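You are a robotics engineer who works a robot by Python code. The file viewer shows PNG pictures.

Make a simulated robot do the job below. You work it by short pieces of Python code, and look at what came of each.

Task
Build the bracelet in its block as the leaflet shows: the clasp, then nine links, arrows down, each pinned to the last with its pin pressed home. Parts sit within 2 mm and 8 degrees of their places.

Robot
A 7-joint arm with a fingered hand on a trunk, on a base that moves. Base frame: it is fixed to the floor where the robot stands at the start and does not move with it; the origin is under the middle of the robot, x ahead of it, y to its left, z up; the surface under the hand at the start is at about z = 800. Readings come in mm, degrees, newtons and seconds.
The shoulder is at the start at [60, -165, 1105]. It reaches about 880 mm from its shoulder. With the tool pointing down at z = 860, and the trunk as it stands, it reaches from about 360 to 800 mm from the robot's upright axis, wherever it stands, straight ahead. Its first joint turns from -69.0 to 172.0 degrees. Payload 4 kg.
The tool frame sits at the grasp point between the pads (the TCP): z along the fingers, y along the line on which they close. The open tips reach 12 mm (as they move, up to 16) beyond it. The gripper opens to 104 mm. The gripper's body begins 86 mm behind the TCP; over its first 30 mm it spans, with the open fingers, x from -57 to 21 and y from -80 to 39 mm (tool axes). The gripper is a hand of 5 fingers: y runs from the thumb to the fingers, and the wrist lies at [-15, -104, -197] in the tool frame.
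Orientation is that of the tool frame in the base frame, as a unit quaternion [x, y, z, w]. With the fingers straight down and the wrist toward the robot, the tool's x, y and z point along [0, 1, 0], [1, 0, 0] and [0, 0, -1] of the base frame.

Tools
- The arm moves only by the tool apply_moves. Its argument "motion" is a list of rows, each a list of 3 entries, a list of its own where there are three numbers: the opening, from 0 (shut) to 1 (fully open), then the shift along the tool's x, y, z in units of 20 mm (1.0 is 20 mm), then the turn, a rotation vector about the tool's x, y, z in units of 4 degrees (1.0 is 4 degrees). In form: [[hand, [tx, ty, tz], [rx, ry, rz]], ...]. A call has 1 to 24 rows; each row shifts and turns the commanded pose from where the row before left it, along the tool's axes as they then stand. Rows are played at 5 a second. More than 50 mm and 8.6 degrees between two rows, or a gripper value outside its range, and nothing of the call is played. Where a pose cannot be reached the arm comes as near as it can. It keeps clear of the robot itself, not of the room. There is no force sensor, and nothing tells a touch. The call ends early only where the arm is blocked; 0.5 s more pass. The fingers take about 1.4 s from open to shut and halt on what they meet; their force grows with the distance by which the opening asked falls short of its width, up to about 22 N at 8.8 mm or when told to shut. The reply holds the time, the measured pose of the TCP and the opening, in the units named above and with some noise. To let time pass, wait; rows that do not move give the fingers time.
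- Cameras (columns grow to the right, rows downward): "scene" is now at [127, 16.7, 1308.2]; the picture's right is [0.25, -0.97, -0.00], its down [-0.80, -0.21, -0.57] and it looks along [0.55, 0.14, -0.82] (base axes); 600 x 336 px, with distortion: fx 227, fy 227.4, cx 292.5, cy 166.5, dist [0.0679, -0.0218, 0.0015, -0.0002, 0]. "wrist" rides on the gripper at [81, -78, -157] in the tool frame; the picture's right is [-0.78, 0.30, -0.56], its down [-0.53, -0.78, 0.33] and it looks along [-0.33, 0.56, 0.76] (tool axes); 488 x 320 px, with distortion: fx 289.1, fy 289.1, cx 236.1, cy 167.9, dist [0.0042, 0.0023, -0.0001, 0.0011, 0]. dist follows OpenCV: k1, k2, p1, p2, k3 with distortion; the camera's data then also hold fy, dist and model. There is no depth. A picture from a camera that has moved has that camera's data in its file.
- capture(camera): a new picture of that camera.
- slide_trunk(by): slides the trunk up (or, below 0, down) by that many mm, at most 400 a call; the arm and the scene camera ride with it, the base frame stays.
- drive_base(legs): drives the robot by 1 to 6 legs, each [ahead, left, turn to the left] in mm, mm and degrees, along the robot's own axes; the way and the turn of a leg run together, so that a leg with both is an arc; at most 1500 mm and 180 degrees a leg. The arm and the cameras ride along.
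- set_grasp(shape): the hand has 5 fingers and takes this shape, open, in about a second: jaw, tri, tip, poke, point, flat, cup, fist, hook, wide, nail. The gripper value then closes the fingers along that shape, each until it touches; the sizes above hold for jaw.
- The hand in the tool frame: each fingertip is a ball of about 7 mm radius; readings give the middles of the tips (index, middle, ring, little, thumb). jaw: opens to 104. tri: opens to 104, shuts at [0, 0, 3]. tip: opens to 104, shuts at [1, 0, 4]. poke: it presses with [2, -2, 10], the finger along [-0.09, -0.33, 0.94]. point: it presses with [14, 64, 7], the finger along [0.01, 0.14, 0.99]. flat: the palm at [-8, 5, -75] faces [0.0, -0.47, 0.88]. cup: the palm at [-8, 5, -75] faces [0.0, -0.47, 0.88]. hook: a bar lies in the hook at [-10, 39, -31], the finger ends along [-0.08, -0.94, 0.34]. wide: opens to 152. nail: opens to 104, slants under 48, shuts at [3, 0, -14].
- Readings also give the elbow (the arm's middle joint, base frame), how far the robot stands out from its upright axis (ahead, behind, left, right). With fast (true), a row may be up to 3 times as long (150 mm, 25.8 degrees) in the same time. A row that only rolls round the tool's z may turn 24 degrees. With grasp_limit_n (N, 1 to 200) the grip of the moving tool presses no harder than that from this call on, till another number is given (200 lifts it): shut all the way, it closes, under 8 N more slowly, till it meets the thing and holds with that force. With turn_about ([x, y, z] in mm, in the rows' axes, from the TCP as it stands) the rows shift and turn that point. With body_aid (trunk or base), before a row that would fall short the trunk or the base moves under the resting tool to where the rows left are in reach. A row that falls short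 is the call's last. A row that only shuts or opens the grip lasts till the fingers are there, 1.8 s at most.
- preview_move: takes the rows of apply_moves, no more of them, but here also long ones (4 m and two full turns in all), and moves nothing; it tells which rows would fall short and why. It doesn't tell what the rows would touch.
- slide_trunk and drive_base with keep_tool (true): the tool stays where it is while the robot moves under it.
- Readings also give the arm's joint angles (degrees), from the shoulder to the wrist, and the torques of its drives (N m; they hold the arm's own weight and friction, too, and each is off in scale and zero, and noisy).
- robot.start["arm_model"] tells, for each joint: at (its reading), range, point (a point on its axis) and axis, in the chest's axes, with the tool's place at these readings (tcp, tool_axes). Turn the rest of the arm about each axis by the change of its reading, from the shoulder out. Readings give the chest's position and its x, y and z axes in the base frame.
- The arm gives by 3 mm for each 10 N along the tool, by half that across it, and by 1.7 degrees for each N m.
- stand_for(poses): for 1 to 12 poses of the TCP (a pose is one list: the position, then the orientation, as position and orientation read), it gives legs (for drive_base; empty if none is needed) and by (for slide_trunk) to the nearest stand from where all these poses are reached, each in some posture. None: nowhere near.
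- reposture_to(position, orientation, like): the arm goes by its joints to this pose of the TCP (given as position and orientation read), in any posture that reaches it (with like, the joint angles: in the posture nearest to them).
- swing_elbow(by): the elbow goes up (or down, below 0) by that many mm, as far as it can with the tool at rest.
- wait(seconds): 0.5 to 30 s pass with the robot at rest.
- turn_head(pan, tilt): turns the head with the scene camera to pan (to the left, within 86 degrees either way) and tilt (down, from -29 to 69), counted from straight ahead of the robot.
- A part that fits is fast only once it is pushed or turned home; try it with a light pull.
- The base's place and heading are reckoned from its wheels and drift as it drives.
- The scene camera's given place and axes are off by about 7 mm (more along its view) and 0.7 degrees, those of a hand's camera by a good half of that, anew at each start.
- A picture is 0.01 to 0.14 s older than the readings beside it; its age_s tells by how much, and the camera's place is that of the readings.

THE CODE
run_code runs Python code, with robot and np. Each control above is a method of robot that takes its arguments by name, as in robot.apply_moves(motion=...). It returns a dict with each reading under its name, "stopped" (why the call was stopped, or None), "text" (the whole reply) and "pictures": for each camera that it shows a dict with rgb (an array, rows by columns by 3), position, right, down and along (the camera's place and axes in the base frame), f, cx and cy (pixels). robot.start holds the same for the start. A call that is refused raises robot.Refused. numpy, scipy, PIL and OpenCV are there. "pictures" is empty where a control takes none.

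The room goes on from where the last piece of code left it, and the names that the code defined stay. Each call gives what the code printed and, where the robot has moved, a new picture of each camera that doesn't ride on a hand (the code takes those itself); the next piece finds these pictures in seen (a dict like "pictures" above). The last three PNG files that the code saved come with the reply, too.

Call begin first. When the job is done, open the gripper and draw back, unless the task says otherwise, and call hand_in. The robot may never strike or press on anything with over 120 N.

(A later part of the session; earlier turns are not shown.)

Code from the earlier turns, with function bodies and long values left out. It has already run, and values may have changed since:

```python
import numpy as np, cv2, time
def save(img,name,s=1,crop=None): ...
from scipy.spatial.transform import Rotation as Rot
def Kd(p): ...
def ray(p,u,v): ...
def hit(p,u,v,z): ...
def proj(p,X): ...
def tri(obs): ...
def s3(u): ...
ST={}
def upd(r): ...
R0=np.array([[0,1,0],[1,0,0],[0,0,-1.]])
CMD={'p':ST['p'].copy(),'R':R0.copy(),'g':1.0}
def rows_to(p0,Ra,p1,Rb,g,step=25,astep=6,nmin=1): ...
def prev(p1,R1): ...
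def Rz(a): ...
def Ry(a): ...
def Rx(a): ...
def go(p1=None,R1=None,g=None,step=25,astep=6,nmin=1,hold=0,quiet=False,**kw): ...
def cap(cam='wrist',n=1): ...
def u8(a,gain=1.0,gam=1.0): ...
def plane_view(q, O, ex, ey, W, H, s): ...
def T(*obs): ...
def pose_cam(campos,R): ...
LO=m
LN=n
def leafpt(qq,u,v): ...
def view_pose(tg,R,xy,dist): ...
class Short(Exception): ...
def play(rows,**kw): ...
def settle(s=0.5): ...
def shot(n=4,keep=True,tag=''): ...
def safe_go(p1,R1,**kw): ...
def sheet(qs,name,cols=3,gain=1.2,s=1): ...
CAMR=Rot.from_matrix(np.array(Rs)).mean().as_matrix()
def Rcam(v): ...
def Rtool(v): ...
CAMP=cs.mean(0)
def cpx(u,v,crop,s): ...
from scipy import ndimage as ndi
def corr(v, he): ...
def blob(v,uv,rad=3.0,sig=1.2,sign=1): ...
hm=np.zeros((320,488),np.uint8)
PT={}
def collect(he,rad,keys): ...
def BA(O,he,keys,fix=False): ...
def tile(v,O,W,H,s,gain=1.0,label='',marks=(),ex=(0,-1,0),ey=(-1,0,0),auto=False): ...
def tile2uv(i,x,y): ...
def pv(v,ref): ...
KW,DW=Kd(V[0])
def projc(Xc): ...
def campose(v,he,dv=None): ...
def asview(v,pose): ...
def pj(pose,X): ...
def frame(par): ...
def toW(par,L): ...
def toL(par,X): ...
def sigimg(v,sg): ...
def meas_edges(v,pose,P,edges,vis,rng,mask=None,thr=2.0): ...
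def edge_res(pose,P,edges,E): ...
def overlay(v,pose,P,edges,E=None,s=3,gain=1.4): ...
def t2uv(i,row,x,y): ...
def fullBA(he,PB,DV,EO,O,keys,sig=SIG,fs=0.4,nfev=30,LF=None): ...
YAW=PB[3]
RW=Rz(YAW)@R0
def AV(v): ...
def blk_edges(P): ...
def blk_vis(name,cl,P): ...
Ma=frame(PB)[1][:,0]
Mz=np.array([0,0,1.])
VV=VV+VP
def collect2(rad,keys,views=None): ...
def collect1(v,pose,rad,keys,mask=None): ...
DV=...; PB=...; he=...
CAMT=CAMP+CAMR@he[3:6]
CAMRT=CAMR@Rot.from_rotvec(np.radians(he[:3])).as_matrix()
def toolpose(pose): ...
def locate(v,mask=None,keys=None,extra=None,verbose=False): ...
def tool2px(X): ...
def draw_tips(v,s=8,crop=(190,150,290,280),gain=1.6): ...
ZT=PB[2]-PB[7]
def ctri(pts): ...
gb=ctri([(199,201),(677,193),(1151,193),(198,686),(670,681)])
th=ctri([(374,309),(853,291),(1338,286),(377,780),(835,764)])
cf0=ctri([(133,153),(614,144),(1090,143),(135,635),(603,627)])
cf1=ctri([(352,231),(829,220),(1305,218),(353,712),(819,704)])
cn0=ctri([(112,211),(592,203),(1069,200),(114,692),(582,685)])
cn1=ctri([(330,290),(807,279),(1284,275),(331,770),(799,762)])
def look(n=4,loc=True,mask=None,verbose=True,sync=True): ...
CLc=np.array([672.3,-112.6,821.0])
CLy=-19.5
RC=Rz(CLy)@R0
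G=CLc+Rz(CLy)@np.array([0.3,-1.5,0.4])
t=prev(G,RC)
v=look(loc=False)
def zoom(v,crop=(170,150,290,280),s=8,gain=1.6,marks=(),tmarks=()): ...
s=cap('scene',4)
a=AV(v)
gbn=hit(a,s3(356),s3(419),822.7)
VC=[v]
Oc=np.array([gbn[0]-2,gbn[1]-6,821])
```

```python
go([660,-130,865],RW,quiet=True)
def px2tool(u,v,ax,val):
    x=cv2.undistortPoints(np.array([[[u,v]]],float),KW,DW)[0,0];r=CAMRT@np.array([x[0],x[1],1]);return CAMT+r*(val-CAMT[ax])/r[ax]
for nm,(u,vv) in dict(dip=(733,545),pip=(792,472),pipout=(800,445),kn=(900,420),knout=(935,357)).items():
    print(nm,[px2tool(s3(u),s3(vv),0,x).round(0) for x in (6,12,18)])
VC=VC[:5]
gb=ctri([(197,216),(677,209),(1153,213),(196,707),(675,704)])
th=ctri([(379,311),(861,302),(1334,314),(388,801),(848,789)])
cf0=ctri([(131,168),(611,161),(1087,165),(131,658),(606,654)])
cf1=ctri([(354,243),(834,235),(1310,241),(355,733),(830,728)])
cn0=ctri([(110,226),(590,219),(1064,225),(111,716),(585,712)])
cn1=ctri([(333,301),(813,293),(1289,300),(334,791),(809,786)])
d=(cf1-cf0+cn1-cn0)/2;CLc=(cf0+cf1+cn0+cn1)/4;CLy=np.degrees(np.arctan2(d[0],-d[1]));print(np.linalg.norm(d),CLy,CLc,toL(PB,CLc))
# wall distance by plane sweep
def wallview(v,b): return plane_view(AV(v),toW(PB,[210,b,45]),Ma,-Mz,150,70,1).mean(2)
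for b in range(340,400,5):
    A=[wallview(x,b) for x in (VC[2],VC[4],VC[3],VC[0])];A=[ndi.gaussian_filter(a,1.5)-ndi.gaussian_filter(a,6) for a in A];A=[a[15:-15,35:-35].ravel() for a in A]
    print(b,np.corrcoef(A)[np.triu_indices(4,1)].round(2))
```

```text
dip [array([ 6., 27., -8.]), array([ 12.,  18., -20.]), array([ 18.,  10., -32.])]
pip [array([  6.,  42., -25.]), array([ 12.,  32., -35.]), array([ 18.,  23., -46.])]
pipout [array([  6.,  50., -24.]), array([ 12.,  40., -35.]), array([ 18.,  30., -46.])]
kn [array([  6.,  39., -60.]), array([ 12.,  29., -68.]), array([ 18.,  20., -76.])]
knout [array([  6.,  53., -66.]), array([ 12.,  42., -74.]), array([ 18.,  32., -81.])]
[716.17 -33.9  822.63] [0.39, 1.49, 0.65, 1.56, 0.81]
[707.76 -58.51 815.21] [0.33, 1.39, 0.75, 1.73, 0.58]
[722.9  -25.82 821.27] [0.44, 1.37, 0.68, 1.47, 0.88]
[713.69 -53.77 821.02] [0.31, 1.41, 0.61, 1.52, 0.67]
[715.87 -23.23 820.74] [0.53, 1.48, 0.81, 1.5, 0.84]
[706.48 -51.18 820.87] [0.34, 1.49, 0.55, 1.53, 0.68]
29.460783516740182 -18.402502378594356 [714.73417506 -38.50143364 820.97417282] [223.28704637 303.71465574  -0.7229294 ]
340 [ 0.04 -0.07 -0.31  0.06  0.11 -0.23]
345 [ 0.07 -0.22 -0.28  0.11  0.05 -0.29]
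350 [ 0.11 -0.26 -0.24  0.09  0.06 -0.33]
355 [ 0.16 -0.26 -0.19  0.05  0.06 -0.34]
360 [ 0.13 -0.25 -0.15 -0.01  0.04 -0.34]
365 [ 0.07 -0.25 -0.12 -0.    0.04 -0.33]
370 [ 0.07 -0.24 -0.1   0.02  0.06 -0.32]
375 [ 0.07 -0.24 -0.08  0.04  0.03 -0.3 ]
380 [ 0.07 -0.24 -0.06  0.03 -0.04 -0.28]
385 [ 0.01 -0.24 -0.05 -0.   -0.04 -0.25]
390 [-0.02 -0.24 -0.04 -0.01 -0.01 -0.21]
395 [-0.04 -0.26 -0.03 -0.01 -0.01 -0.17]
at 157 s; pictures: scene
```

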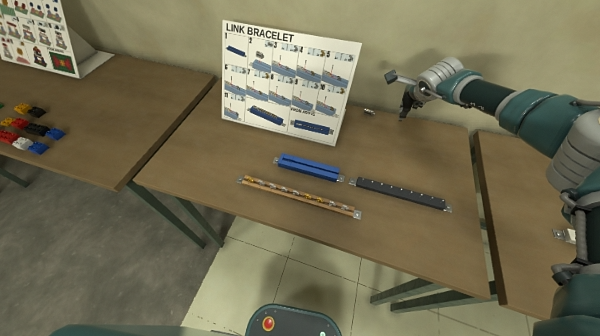

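```python
CLy=-18.6
RC=Rz(CLy)@Rx(25)@R0
BALL=np.array([0.3,-0.35,3.2])
Gb=np.array([CLc[0],CLc[1],817.3])+Rz(CLy)@np.array([0,-1.5,0])
G=Gb-RC@BALL
print(G,G+RC@CAMT,G+RC@np.array([-15,-104,-197]))
print(prev(G,RC))
pre=G+Rz(CLy)@np.array([-45,0,25])
t=prev(pre,RC);print(t);assert 'every row' in t
go(pre+[0,-30,15],RC,g=0.17);go(pre,RC,step=10);v=look(loc=False)
save(u8(v['rgb'],1.4),'w.png',3)
s=cap('scene',4);save(u8(s['rgb'],1.2),'s.png',8,crop=(330,50,480,160))
print(prev(G,RC))
```

```text
[714.06937875 -41.57415454 820.07339944] [ 638.86115619   -7.92911836 1005.89741789] [ 584.61012284 -100.19414961  992.27675956]
every row is in reach
fingertips at the last pose, as now bent (base frame): [[732.0, -45.0, 816.0], [701.0, -66.0, 859.0], [693.0, -82.0, 859.0], [688.0, -95.0, 859.0], [697.0, -34.0, 817.0]]
every row is in reach
fingertips at the last pose, as now bent (base frame): [[689.0, -31.0, 841.0], [659.0, -52.0, 884.0], [650.0, -68.0, 884.0], [645.0, -80.0, 885.0], [654.0, -19.0, 842.0]]
t 158.3 pos [669.7 -55.3 860.5] err [-1.7  1.9  0.4] rot err [ 0.33  0.41 -0.39] w 18.4
t 159.6 pos [672.  -27.  844.6] err [ 0.6  0.2 -0.5] rot err [ 0.17  0.4  -0.24] w 18.7
every row is in reach
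fingertips at the last pose, as now bent (base frame): [[730.0, -45.0, 817.0], [701.0, -67.0, 859.0], [693.0, -83.0, 861.0], [687.0, -95.0, 861.0], [699.0, -35.0, 818.0]]
at 160 s; pictures: scene, w.png, s.png
```

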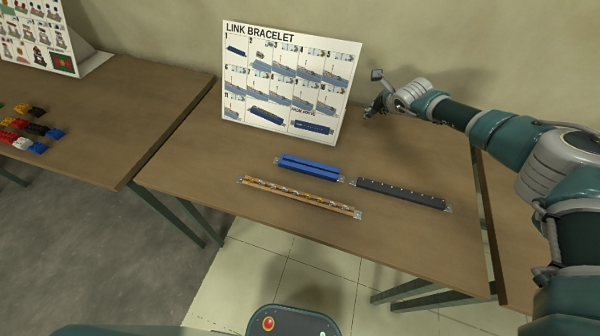

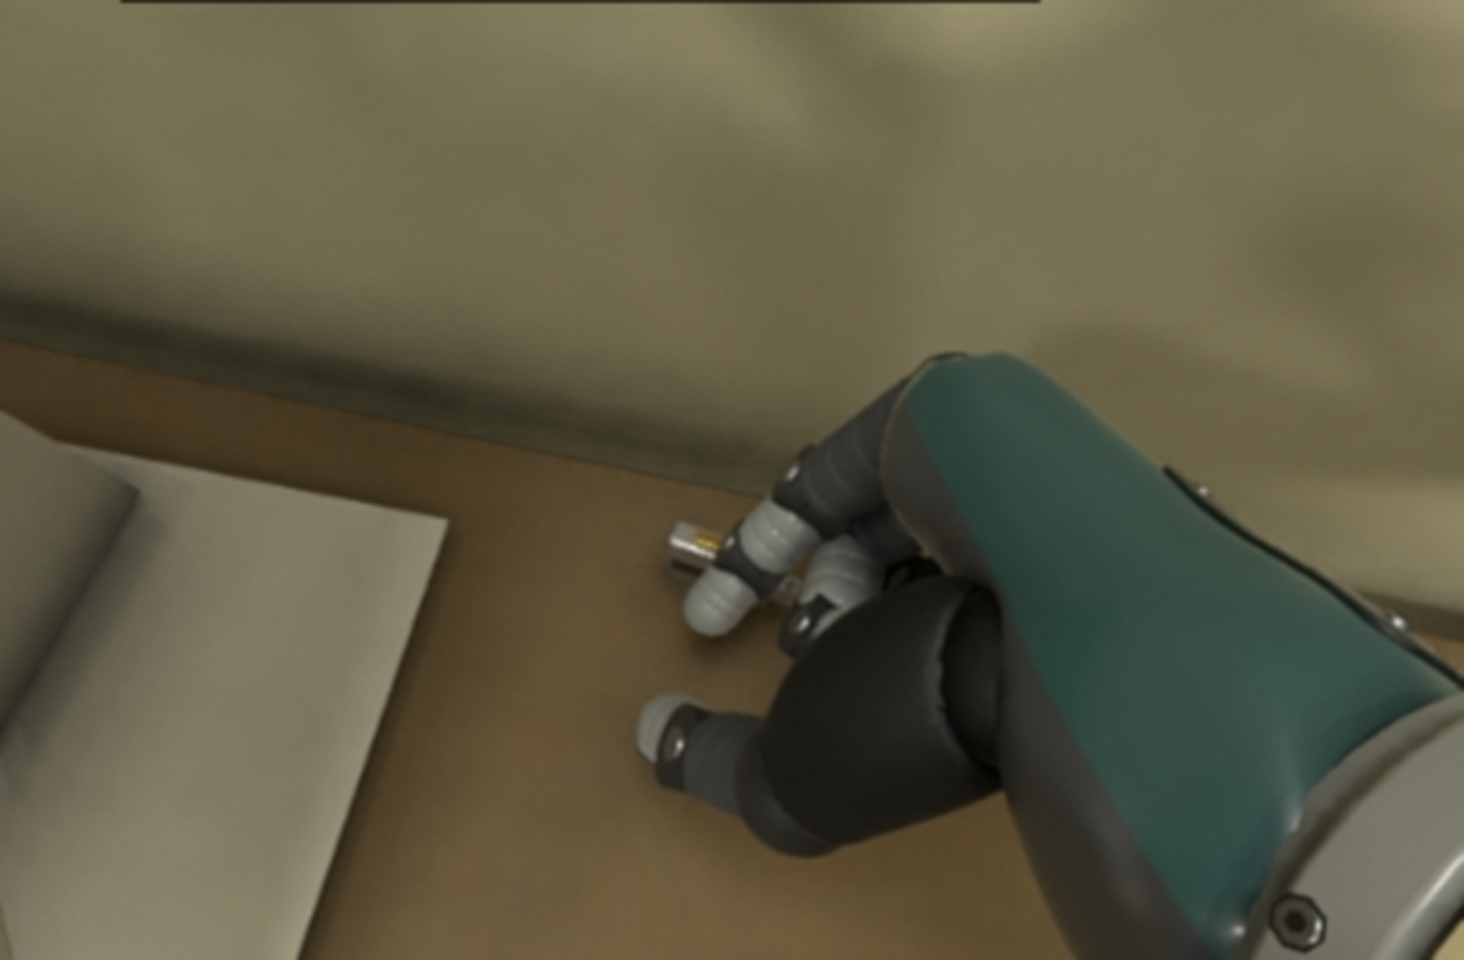

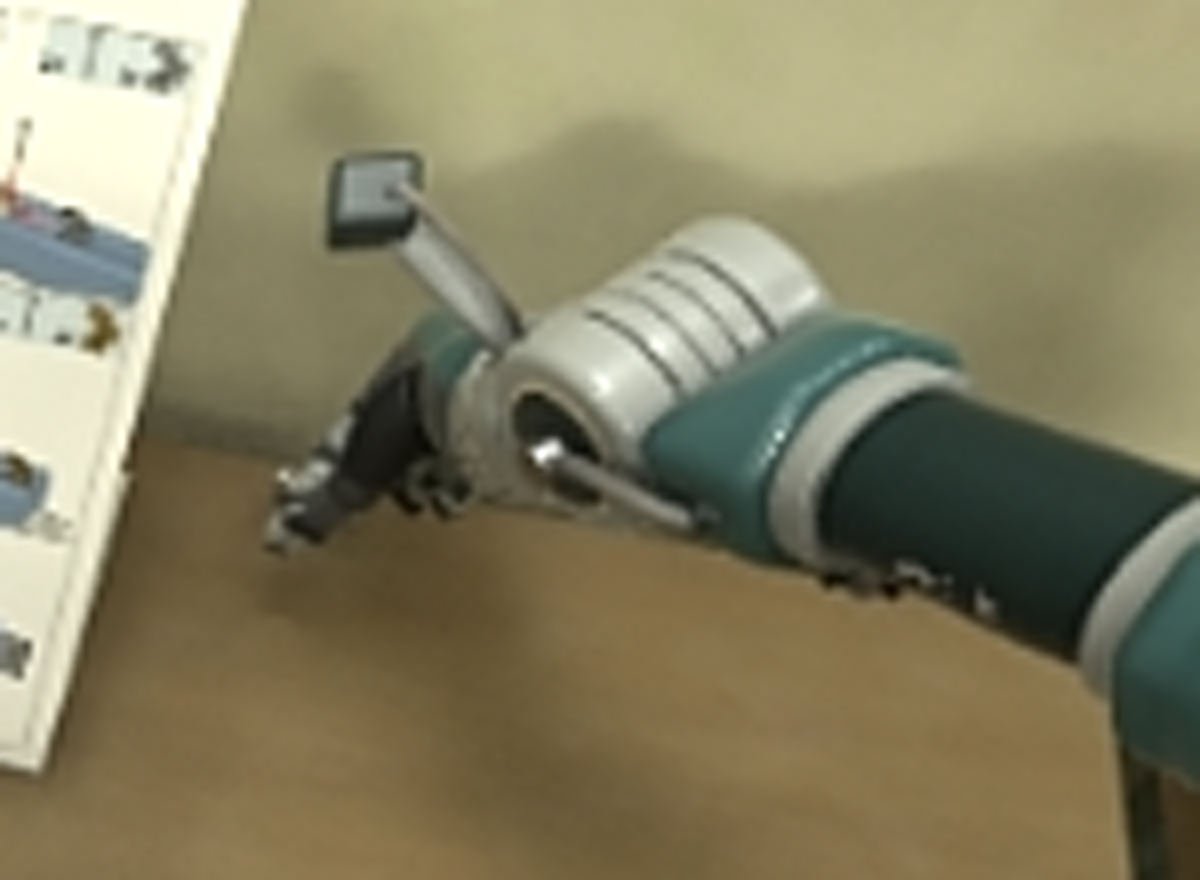

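```python
go(G+[0,0,17],RC,step=6);v=look(loc=False);print(v['pt']-G,v['tips'][[0,4]],v['w'],ST['r']['joint torques'])
save(zoom(v,marks=[cf0,cf1,cn0,cn1,gb,th]),'w.png')
save(u8(v['rgb'],1.4),'w2.png',2)
```

```text
t 162.7 pos [715.6 -41.8 837.3] err [ 1.5 -0.2  0.2] rot err [-0.09 -0.06 -0.26] w 18.7
[ 0.86717375  0.48912736 17.1975925 ] [[  0.5  16.    4.5]
 [ -0.3 -16.2   2.8]] 18.7 [25.59, 1.33, 5.14, -0.21, -0.09, -0.6, 0.19]
at 163 s; pictures: scene, w.png, w2.png
```

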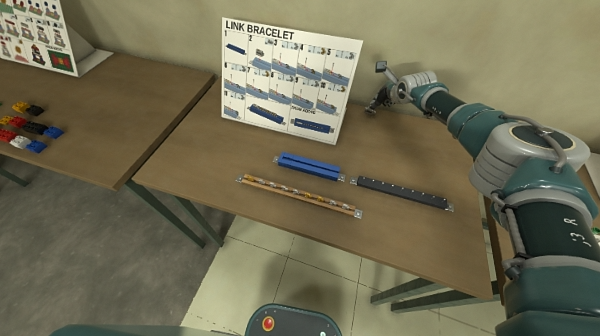

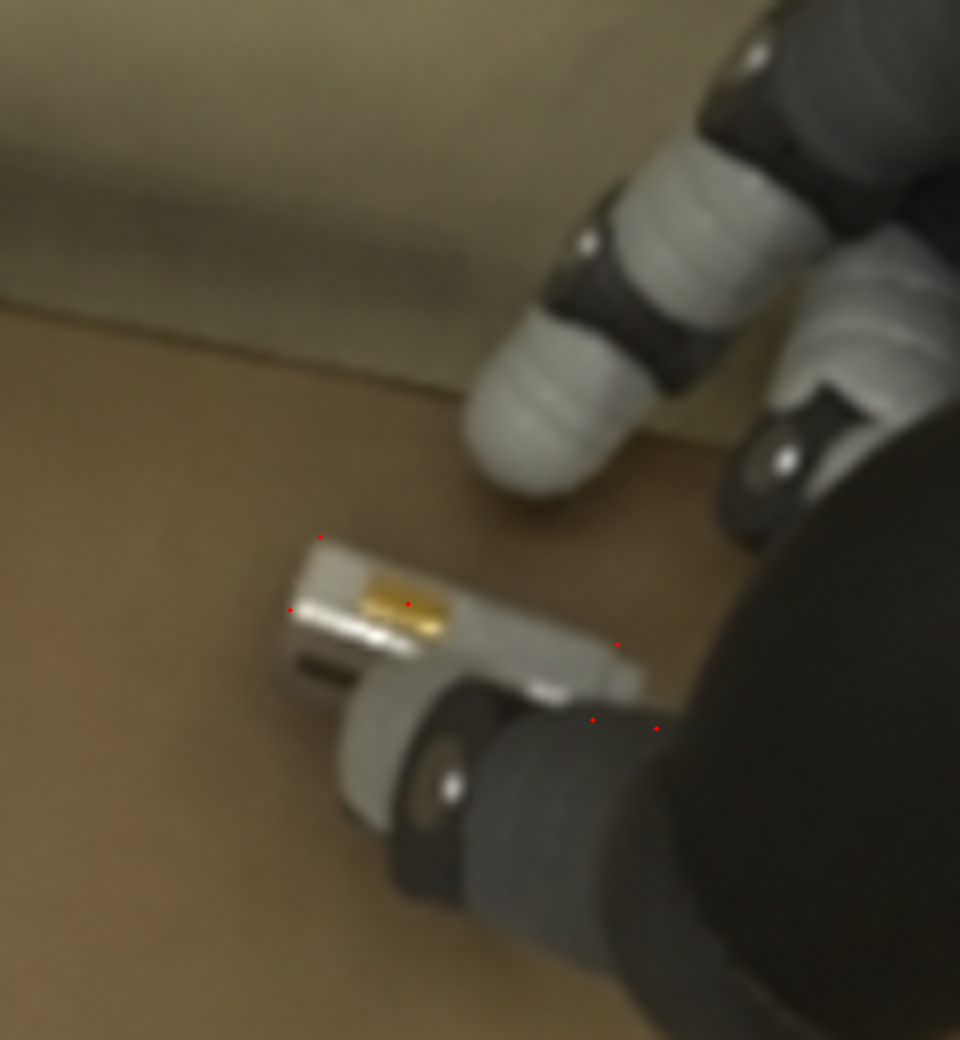

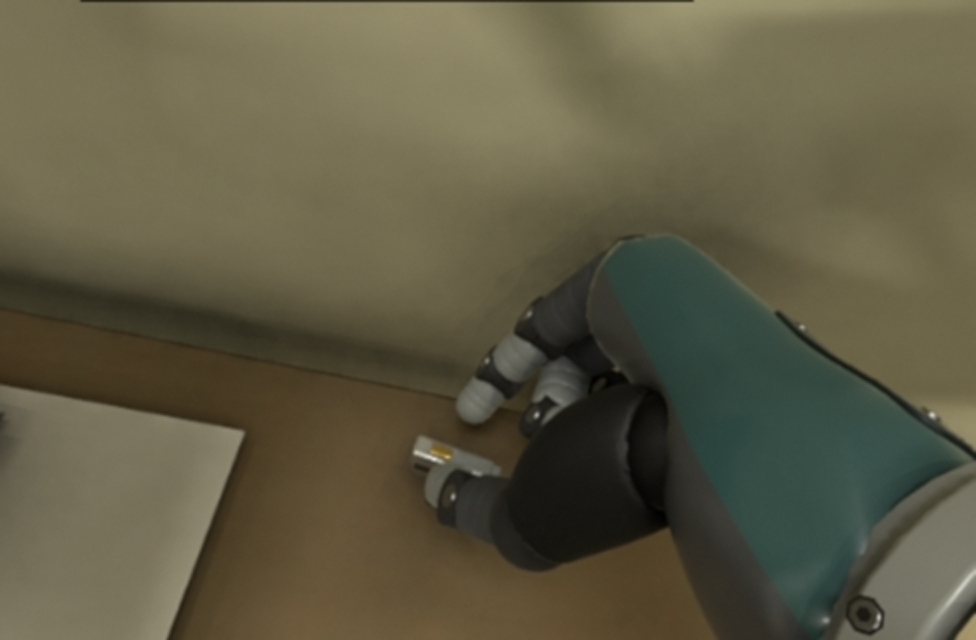

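```python
go(G+Rz(CLy)@np.array([-0.5,0,0]),RC,step=4);v=look(loc=False);print(v['pt']-G,v['tips'][[0,4]],v['w'],ST['r']['joint torques'])
save(zoom(v,marks=[cf0,cf1,cn0,cn1,gb,th],tmarks=[v['tips'][0],v['tips'][4]]),'w.png')
```

```text
t 164.7 pos [713.3 -42.3 819.6] err [-0.3 -0.9 -0.5] rot err [-0.09 -0.06 -0.26] w 18.7
[-1.38311825  0.13914719  0.2362471 ] [[  0.5  16.    4.5]
 [ -0.3 -16.2   2.8]] 18.7 [25.95, 1.69, 4.89, -0.16, -0.15, -0.65, 0.21]
at 165 s; pictures: scene, w.png
```

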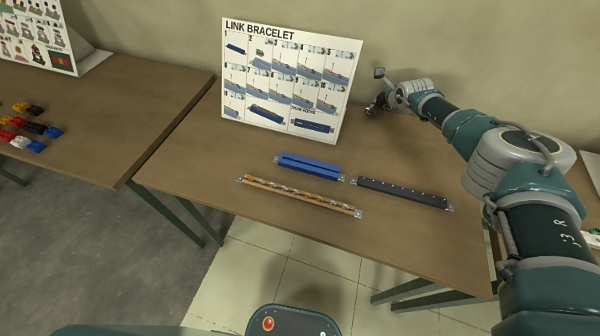

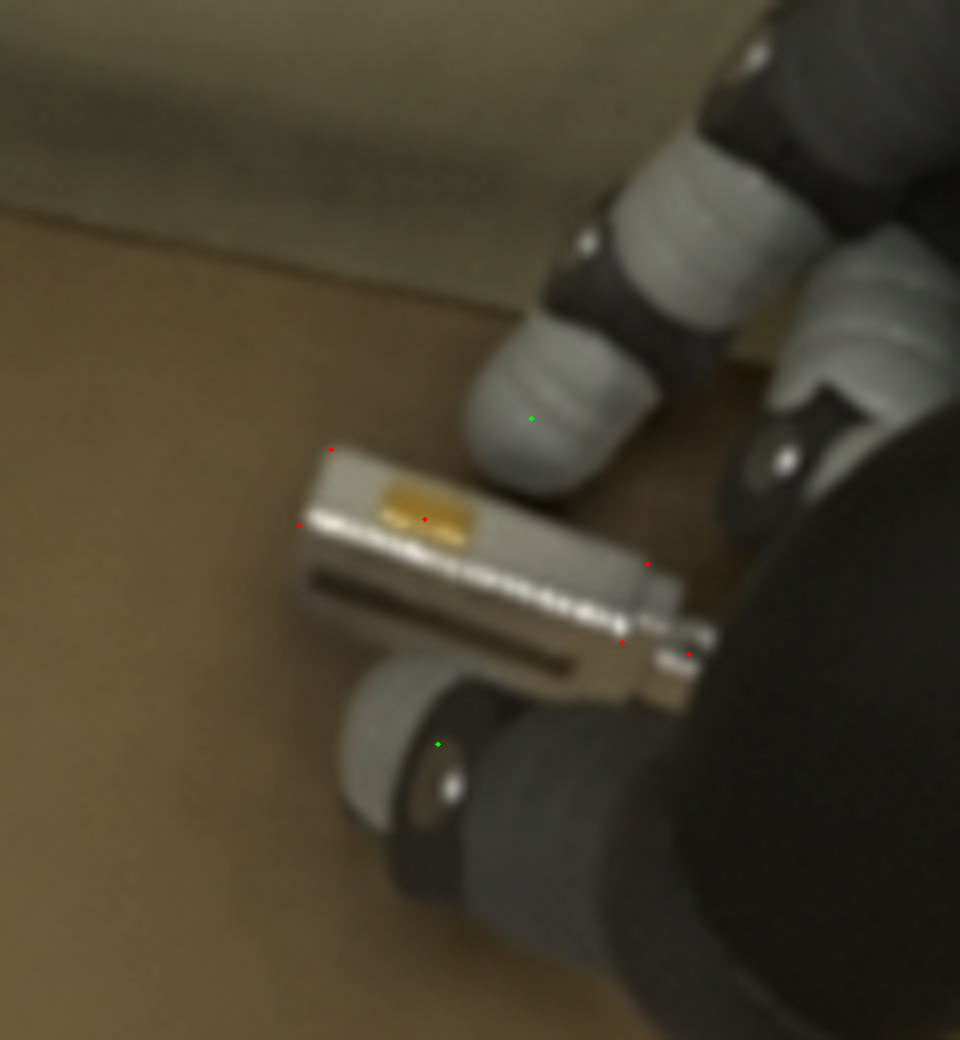

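```python
go(CMD['p']+Rz(CLy)@np.array([0.9,0,-0.3]),quiet=True);v0=look(loc=False)
go(g=0.0,hold=2,grasp_limit_n=10);v=look(loc=False,sync=False);print(v['pt']-G,v['tips'][[0,4]],v['w'])
sheet([zoom(x,s=6,marks=[cf0,cf1,cn0,cn1,gb,th],tmarks=[x['tips'][0],x['tips'][4]]) for x in (v0,v)],'w.png',cols=2)
```

```text
t 168.6 pos [714.6 -43.3 819.3] err [ 0.6 -1.1  0.1] rot err [-0.1   0.04 -0.07] w 6.4
[-0.34187375 -1.48034921 -0.46154585] [[ 1.3  8.9  3.8]
 [-0.6 -8.3  2.5]] 6.4
at 169 s; pictures: scene, w.png
```

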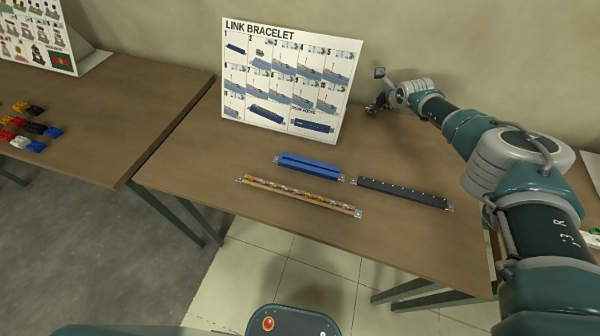

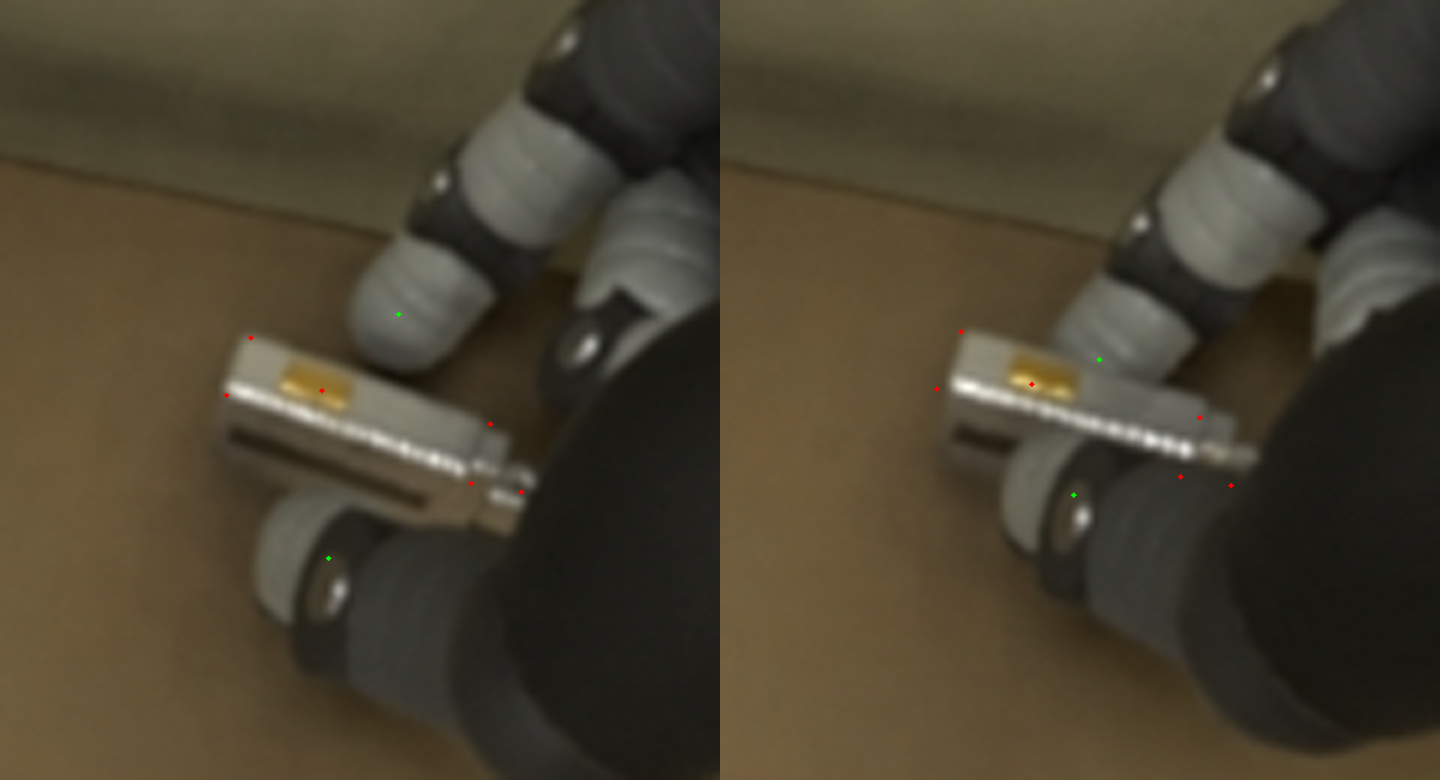

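```python
vg=v
go(CMD['p']+[-1,0,8],step=4,quiet=True);v1=look(loc=False)
go(CMD['p']+[-40,-10,25],step=10,quiet=True)
go(CMD['p']+[-90,-20,10],step=15,quiet=True);v=look(loc=False);print(v['pt'],v['tips'][[0,4]],v['w'])
sheet([zoom(x,s=6) for x in (v1,v)],'w.png',cols=2)
```

```text
[581.83911609 -71.76103399 862.91444025] [[ 1.3  8.9  3.8]
 [ 1.3 -9.   3.6]] 6.4
at 175 s; pictures: scene, w.png
```

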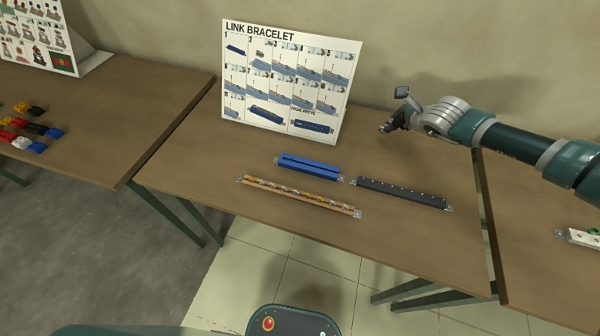

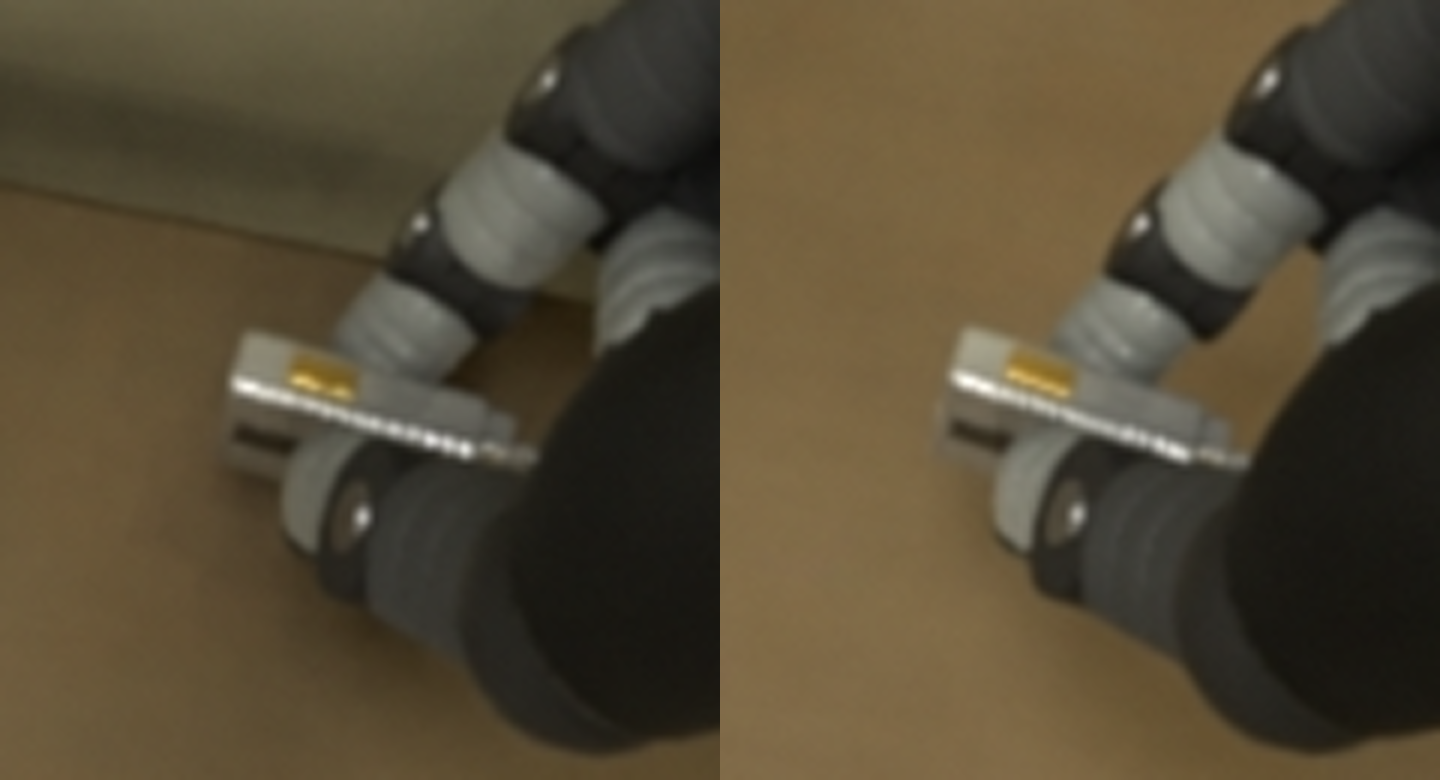

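```python
RP=Rz(YAW-3)@Rx(25)@R0
go([500,-30,880],RP,step=20,quiet=True)
go(toW(PB,[18,0,50]),RP,step=20,quiet=True)
go(toW(PB,[18,0,28]),RP,step=8,quiet=True)
hm0=hm.copy()
hmC=hm.copy();cv2.fillPoly(hmC,[np.array([[195,195],[240,185],[270,235],[195,250]])],1)
v=look(mask=hmC,n=6);print(v['tips'][[0,4]],v['w'])
save(zoom(v0,crop=(195,190,275,250),s=16,gain=2),'w.png');save(zoom(v,crop=(195,190,275,250),s=16,gain=1.7),'w2.png');save(overlay(v,v['pose'],PB,blk_edges,v['E']),'w3.png')
```

```text
L [17.96 -0.29 26.27] sd [0.11 0.17 0.57] dv [ 0.02 -0.02  0.01  0.48  0.72  0.1 ] n 27 0 res 0.06
[[ 1.1  9.1  3.8]
 [ 0.4 -9.4  2.6]] 7.1
at 181 s; pictures: scene, w.png, w2.png, w3.png
```

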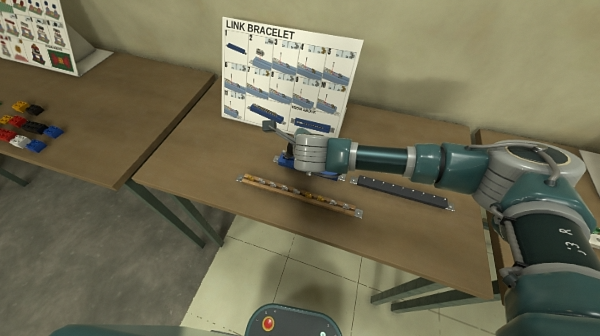

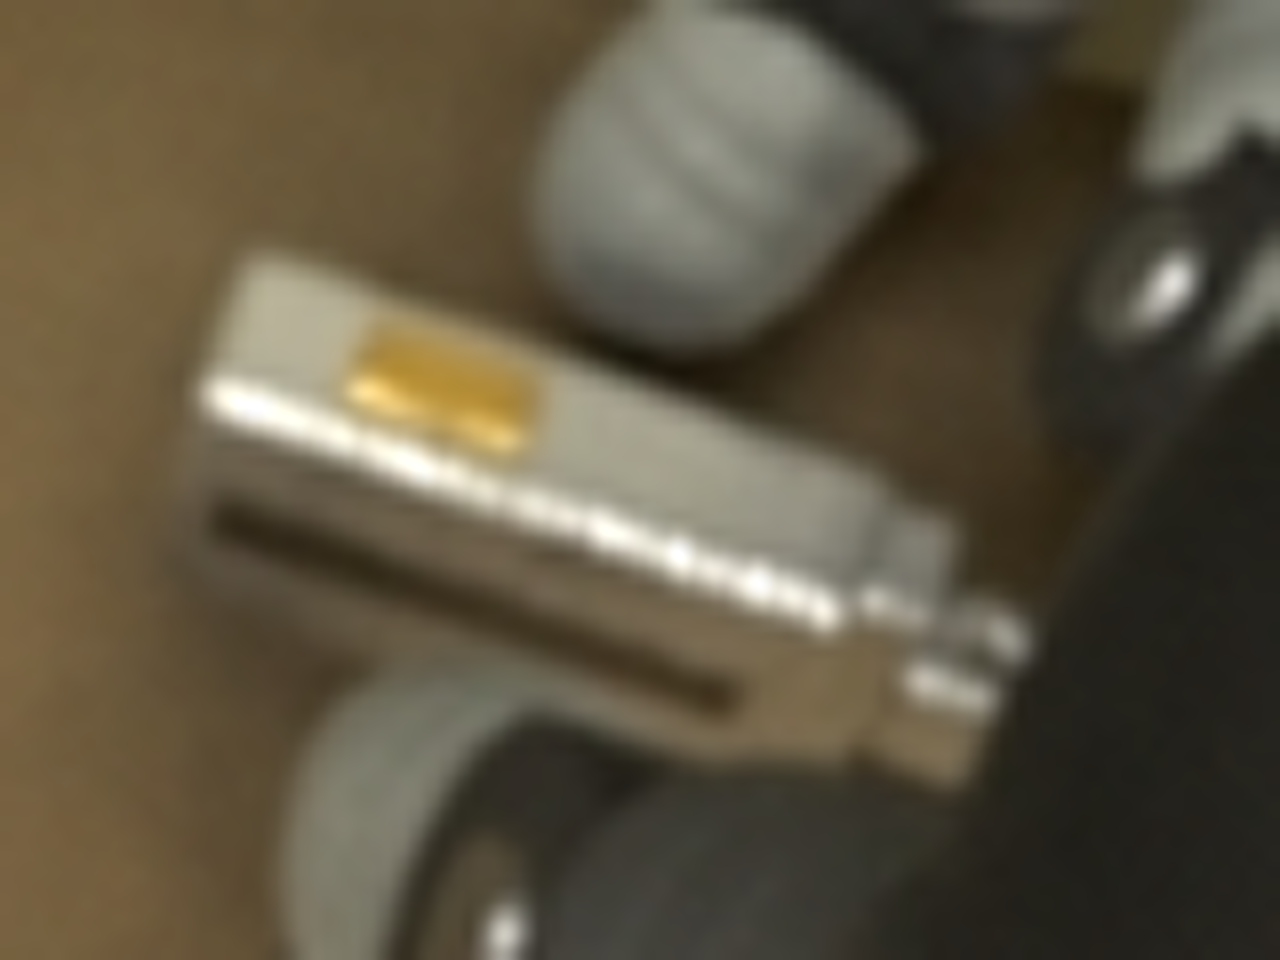

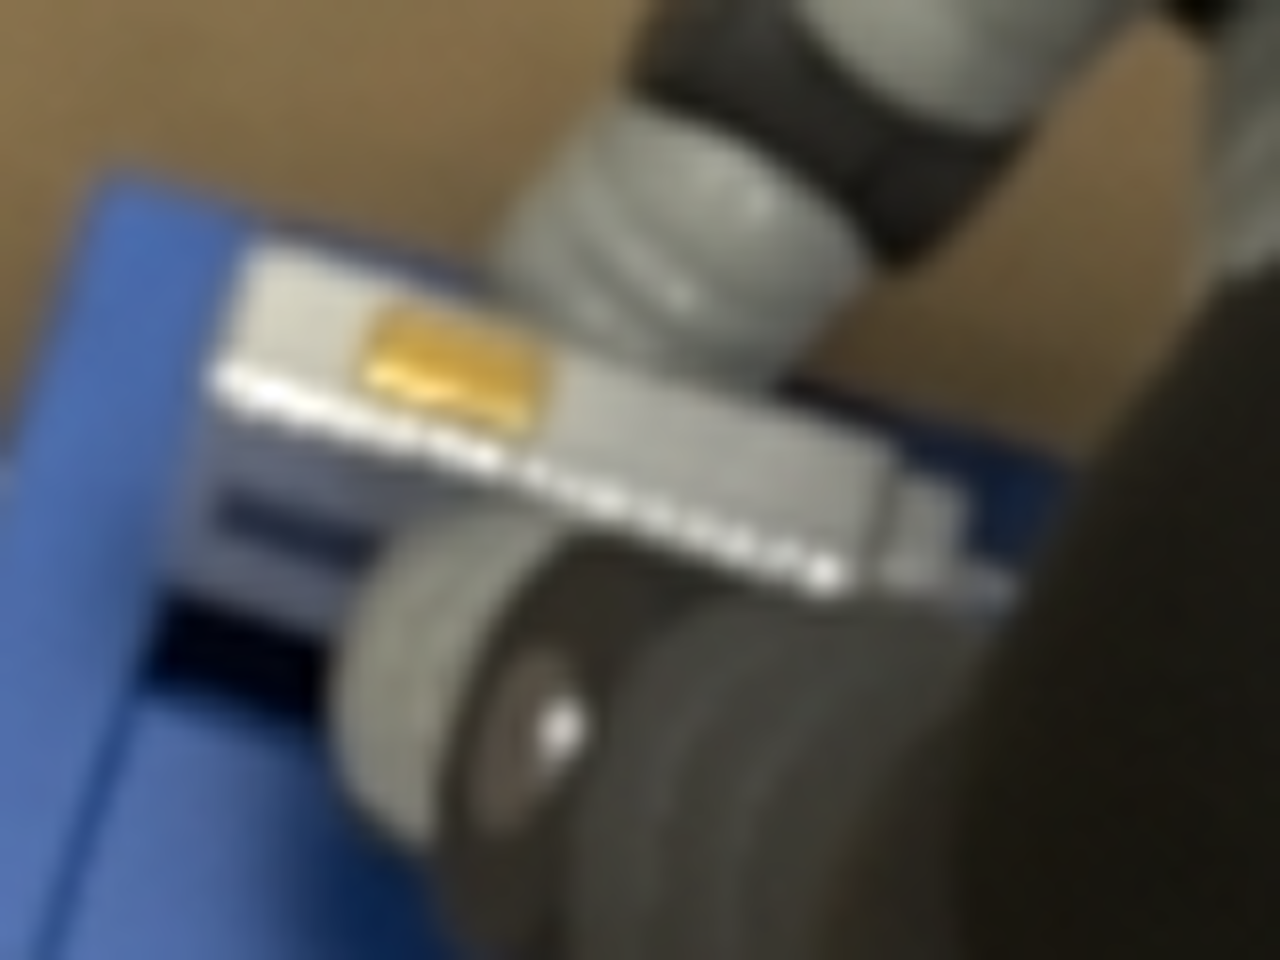

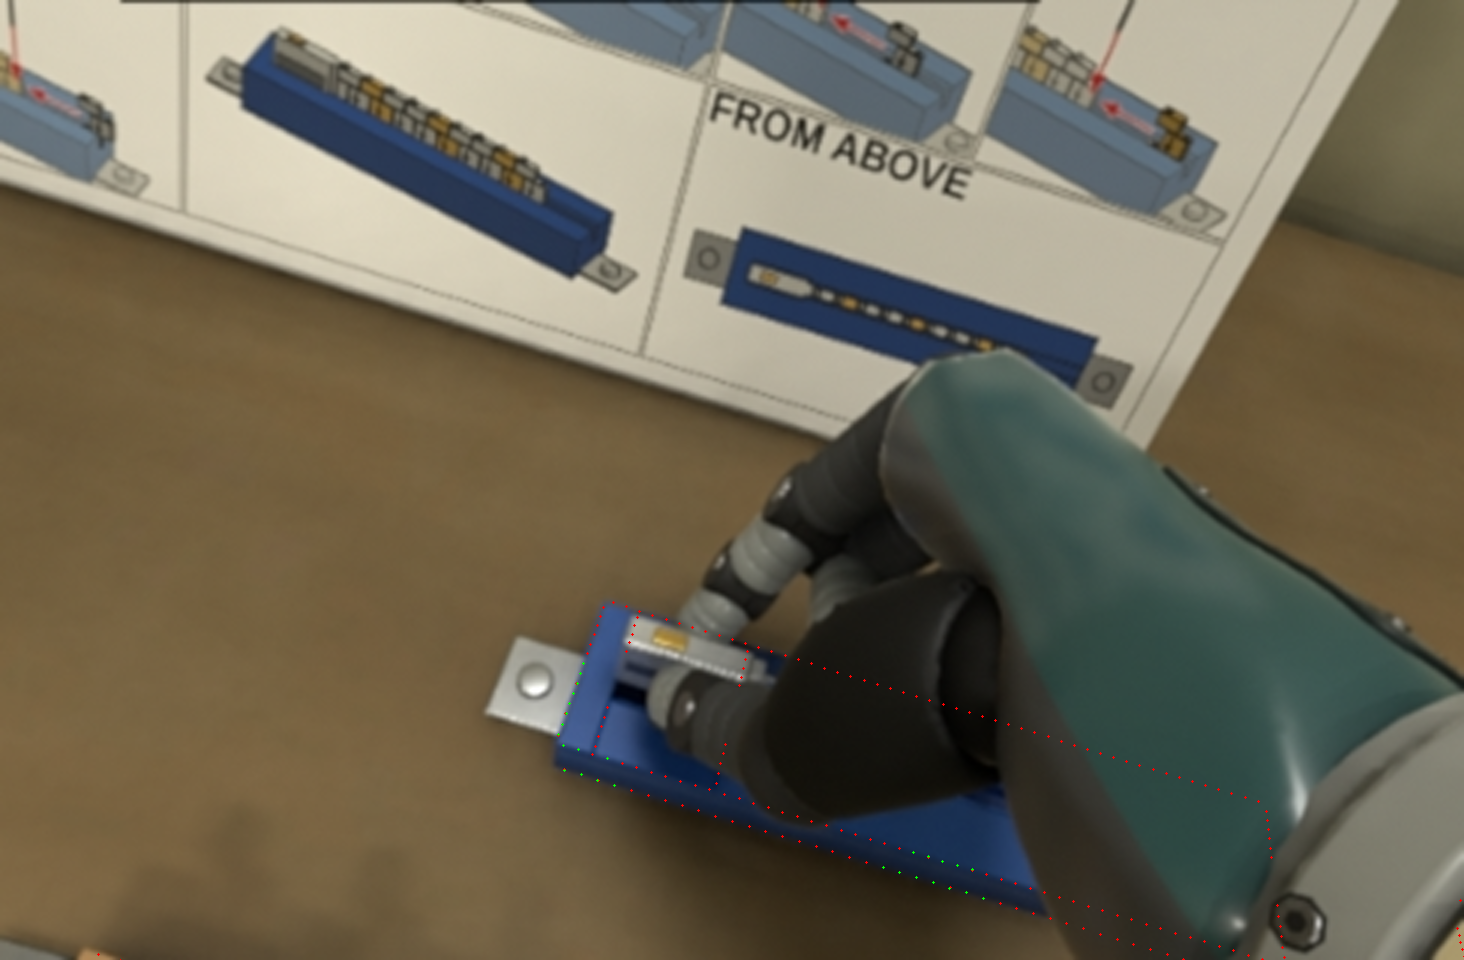

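```python
vhold=v
def VW(i): return asview(VV[i],campose(VV[i],he,DV[i]))
LO2=LO.copy();LN2=LN.copy()
def leafaxes():
    ex=np.cross(LN2,[0,0,1.]);ex/=np.linalg.norm(ex);return ex,np.cross(LN2,ex)
ex,ey=leafaxes()
Olf=LO2+ex*30+ey*75
ims=[tile(a,Olf,420,200,1.7,gain=1.3,ex=ex,ey=ey,label=i) for i,a in [(8,VW(8)),(11,VW(11)),(1,VW(1)),(16,VW(16)),(9,VW(9)),(99,asview(v,v['pose']))]]
sheet(ims,'w.png',cols=2)
```

```text
at 181 s; pictures: w.png
```

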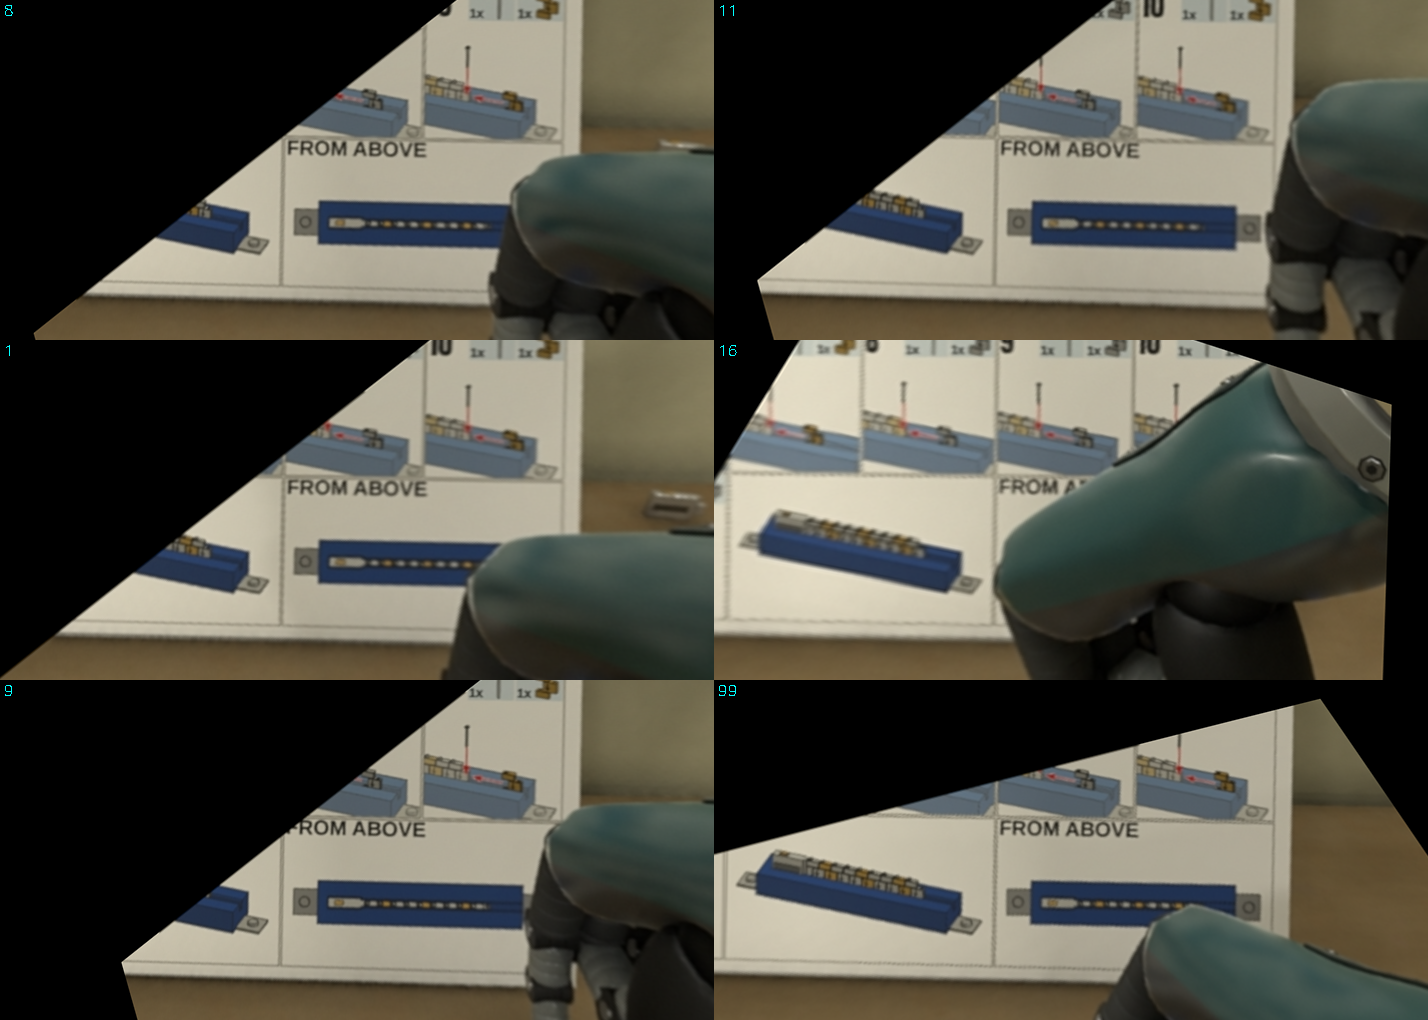

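```python
hmS=np.zeros((320,488),np.uint8)
cv2.fillPoly(hmS,[np.array([[219,206],[228,182],[258,150],[303,114],[337,111],[488,222],[488,320],[352,320],[330,267],[292,277],[263,282],[241,259],[213,251],[208,228]])],1)
hmS_C=hmS.copy();cv2.fillPoly(hmS_C,[np.array([[206,200],[262,212],[250,240],[199,231]])],1)
def lfp(x,y): return Olf+ex*(x-357)/1.7+ey*(y-170)/1.7
v99=asview(vhold,vhold['pose'])
spec=[((305,222),8),((342,222),8),((300,149),8),((340,150),8),((380,150),8),((418,150),8),((252,243),8),((238,215),8),((281,286),8),((400,222),8),((405,128),8),((375,100),8),((515,102),8),((468,92),8),((540,130),8),
      ((535,228),11),((485,226),11),((560,292),'b'),((200,208),11),((35,200),99),((70,180),99),((130,195),99),((282,136),99)]
LT={}
for j,((x,y),src) in enumerate(spec):
    a=v99 if src==99 else VW(3) if src=='b' else VW(src)
    X=lfp(x,y);PT[('lf',j)]=X
    LT[('lf',j)]=(a,proj(a,X)[0])
def lf_template(k):
    a,uv=LT[k];r=ray(a,*uv);X=a['position']+r*((PT[k]-a['position'])@LN2)/(r@LN2)
    return plane_view(a,X,ex,ey,20,20,2).mean(2)
TPL={k:lf_template(k) for k in LT}
def lf_meas(v,pose,k,rad,mask):
    cs=np.array([PT[k]+ex*sx*11+ey*sy*11 for sx in(-1,0,1) for sy in(-1,0,1)])
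    d=PT[k]-pose[1]
    if d@pose[0][:,2]<30 or abs(d@LN2)/np.linalg.norm(d)<0.55 or np.linalg.norm(d)>420: return None
    u=pj(pose,cs)
    if u[:,0].min()<2 or u[:,0].max()>485 or u[:,1].min()<3 or u[:,1].max()>317 or mask[u[:,1].astype(int),u[:,0].astype(int)].any(): return None
    m=int(np.ceil(rad))+1;im=plane_view(asview(v,pose),PT[k],ex,ey,20+2*m,20+2*m,2).mean(2)
    c=cv2.matchTemplate(im,TPL[k],cv2.TM_CCOEFF_NORMED);iy,ix=np.unravel_index(c.argmax(),c.shape)
    if c.max()<0.85 or min(ix,iy)==0 or max(ix,iy)==c.shape[0]-1: return None
    Wm=np.array([[1,0,ix],[0,1,iy]],np.float32)
    try: cc,Wm=cv2.findTransformECC(TPL[k],im,Wm,cv2.MOTION_TRANSLATION,(3,30,1e-5),None,1)
    except cv2.error: return None
    X=PT[k]+ex*(Wm[0,2]/2-m)+ey*(Wm[1,2]/2-m)
    return (*pj(pose,X),cc)
_c1=collect1
def collect1(v,pose,rad,keys,mask=None):
    mask=hm if mask is None else mask
    O=_c1(v,pose,rad,[k for k in keys if k[0]!='lf'],mask)
    for k in keys:
        if k[0]=='lf':
            b=lf_meas(v,pose,k,rad,mask)
            if b: O.append((k,*b))
    return O
keys=list(PT)
VV=VV+[vhold];DV=np.vstack([DV,vhold['dv']])
for rng in (4,2):
    EO=[meas_edges(x,campose(x,he,DV[i]),PB,blk_edges,blk_vis,2,hmS_C if x is vhold else None) for i,x in enumerate(VV)]
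    O=[]
    for i,x in enumerate(VV): O+=[(i,)+o for o in collect1(x,campose(x,he,DV[i]),rng,[k for k in keys if k[0]=='lf'])+collect1(x,campose(x,he,DV[i]),2,[k for k in keys if k[0]!='lf'])]
    he,PB,DV,rs,sd=fullBA(he,PB,DV,EO,O,keys,nfev=6)
    Pl=np.array([PT[k] for k in LT if sum(o[1]==k for o in O)>4]);m=Pl.mean(0);n=np.linalg.svd(Pl-m)[2][2];LN2=n*np.sign(n[0]);ex,ey=leafaxes()
    print(len(O),he.round(2),PB.round(2),np.median(abs(np.concatenate([a[0] for a in rs]))),np.median(abs(np.concatenate([a[1] for a in rs]))),DV.std(0).round(2),LN2)
    TPL={k:lf_template(k) for k in LT}
print([(k[1],sum(o[1]==k for o in O),round(float((PT[k]-m)@LN2),2)) for k in LT])
print(sd[:6].round(2))
CAMT=CAMP+CAMR@he[3:6]; CAMRT=CAMR@Rot.from_rotvec(np.radians(he[:3])).as_matrix();ACTIVE=set(keys)
Ma=frame(PB)[1][:,0];Mb=frame(PB)[1][:,1];YAW=PB[3]
t0=time.time();locate(vhold,mask=hmS_C,verbose=True);print(time.time()-t0)
```

```text
434 [-0.23  0.22  0.14 -0.77 -1.36 -9.45] [ 449.67  229.51  821.3    -9.     20.11   -9.43  176.76   20.67   30.85   -0.33   14.06  234.93  468.37   -8.11 -100.41   13.99  -88.29  241.47  -10.44] 0.06335628581624402 0.05135819121910856 [0.03 0.03 0.05 0.47 0.59 0.42] [ 0.85500493 -0.13458387 -0.50085303]
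431 [-0.23  0.22  0.14 -0.78 -1.35 -9.44] [ 449.67  229.5   821.29   -9.     20.11   -9.43  176.76   20.67   30.85   -0.33   14.06  234.93  468.37   -8.11 -100.41   13.99  -88.29  241.47  -10.44] 0.06345740924490523 0.052064606077308895 [0.03 0.03 0.05 0.47 0.59 0.42] [ 0.85538748 -0.13459555 -0.50019625]
[(0, 12, 0.01), (1, 14, -0.02), (2, 4, -0.01), (3, 10, 0.02), (4, 11, 0.04), (5, 11, -0.12), (6, 11, 0.03), (7, 8, 0.04), (8, 15, -0.25), (9, 14, -0.05), (10, 9, -0.1), (11, 5, 0.0), (12, 11, -0.07), (13, 9, 0.05), (14, 10, 0.04), (15, 12, -0.04), (16, 13, 0.13), (17, 16, 0.09), (18, 5, 0.19), (19, 1, -2.3), (20, 0, -1.91), (21, 1, -0.72), (22, 5, -0.01)]
[0.04 0.04 0.04 0.49 0.39 0.62]
L [18.42 -0.34 26.99] sd [0.06 0.05 0.13] dv [-0.   -0.03 -0.06  0.36  0.39  0.4 ] n 66 18 res 0.12
0.4445462226867676
at 181 s; pictures: none, as the robot has not moved
```

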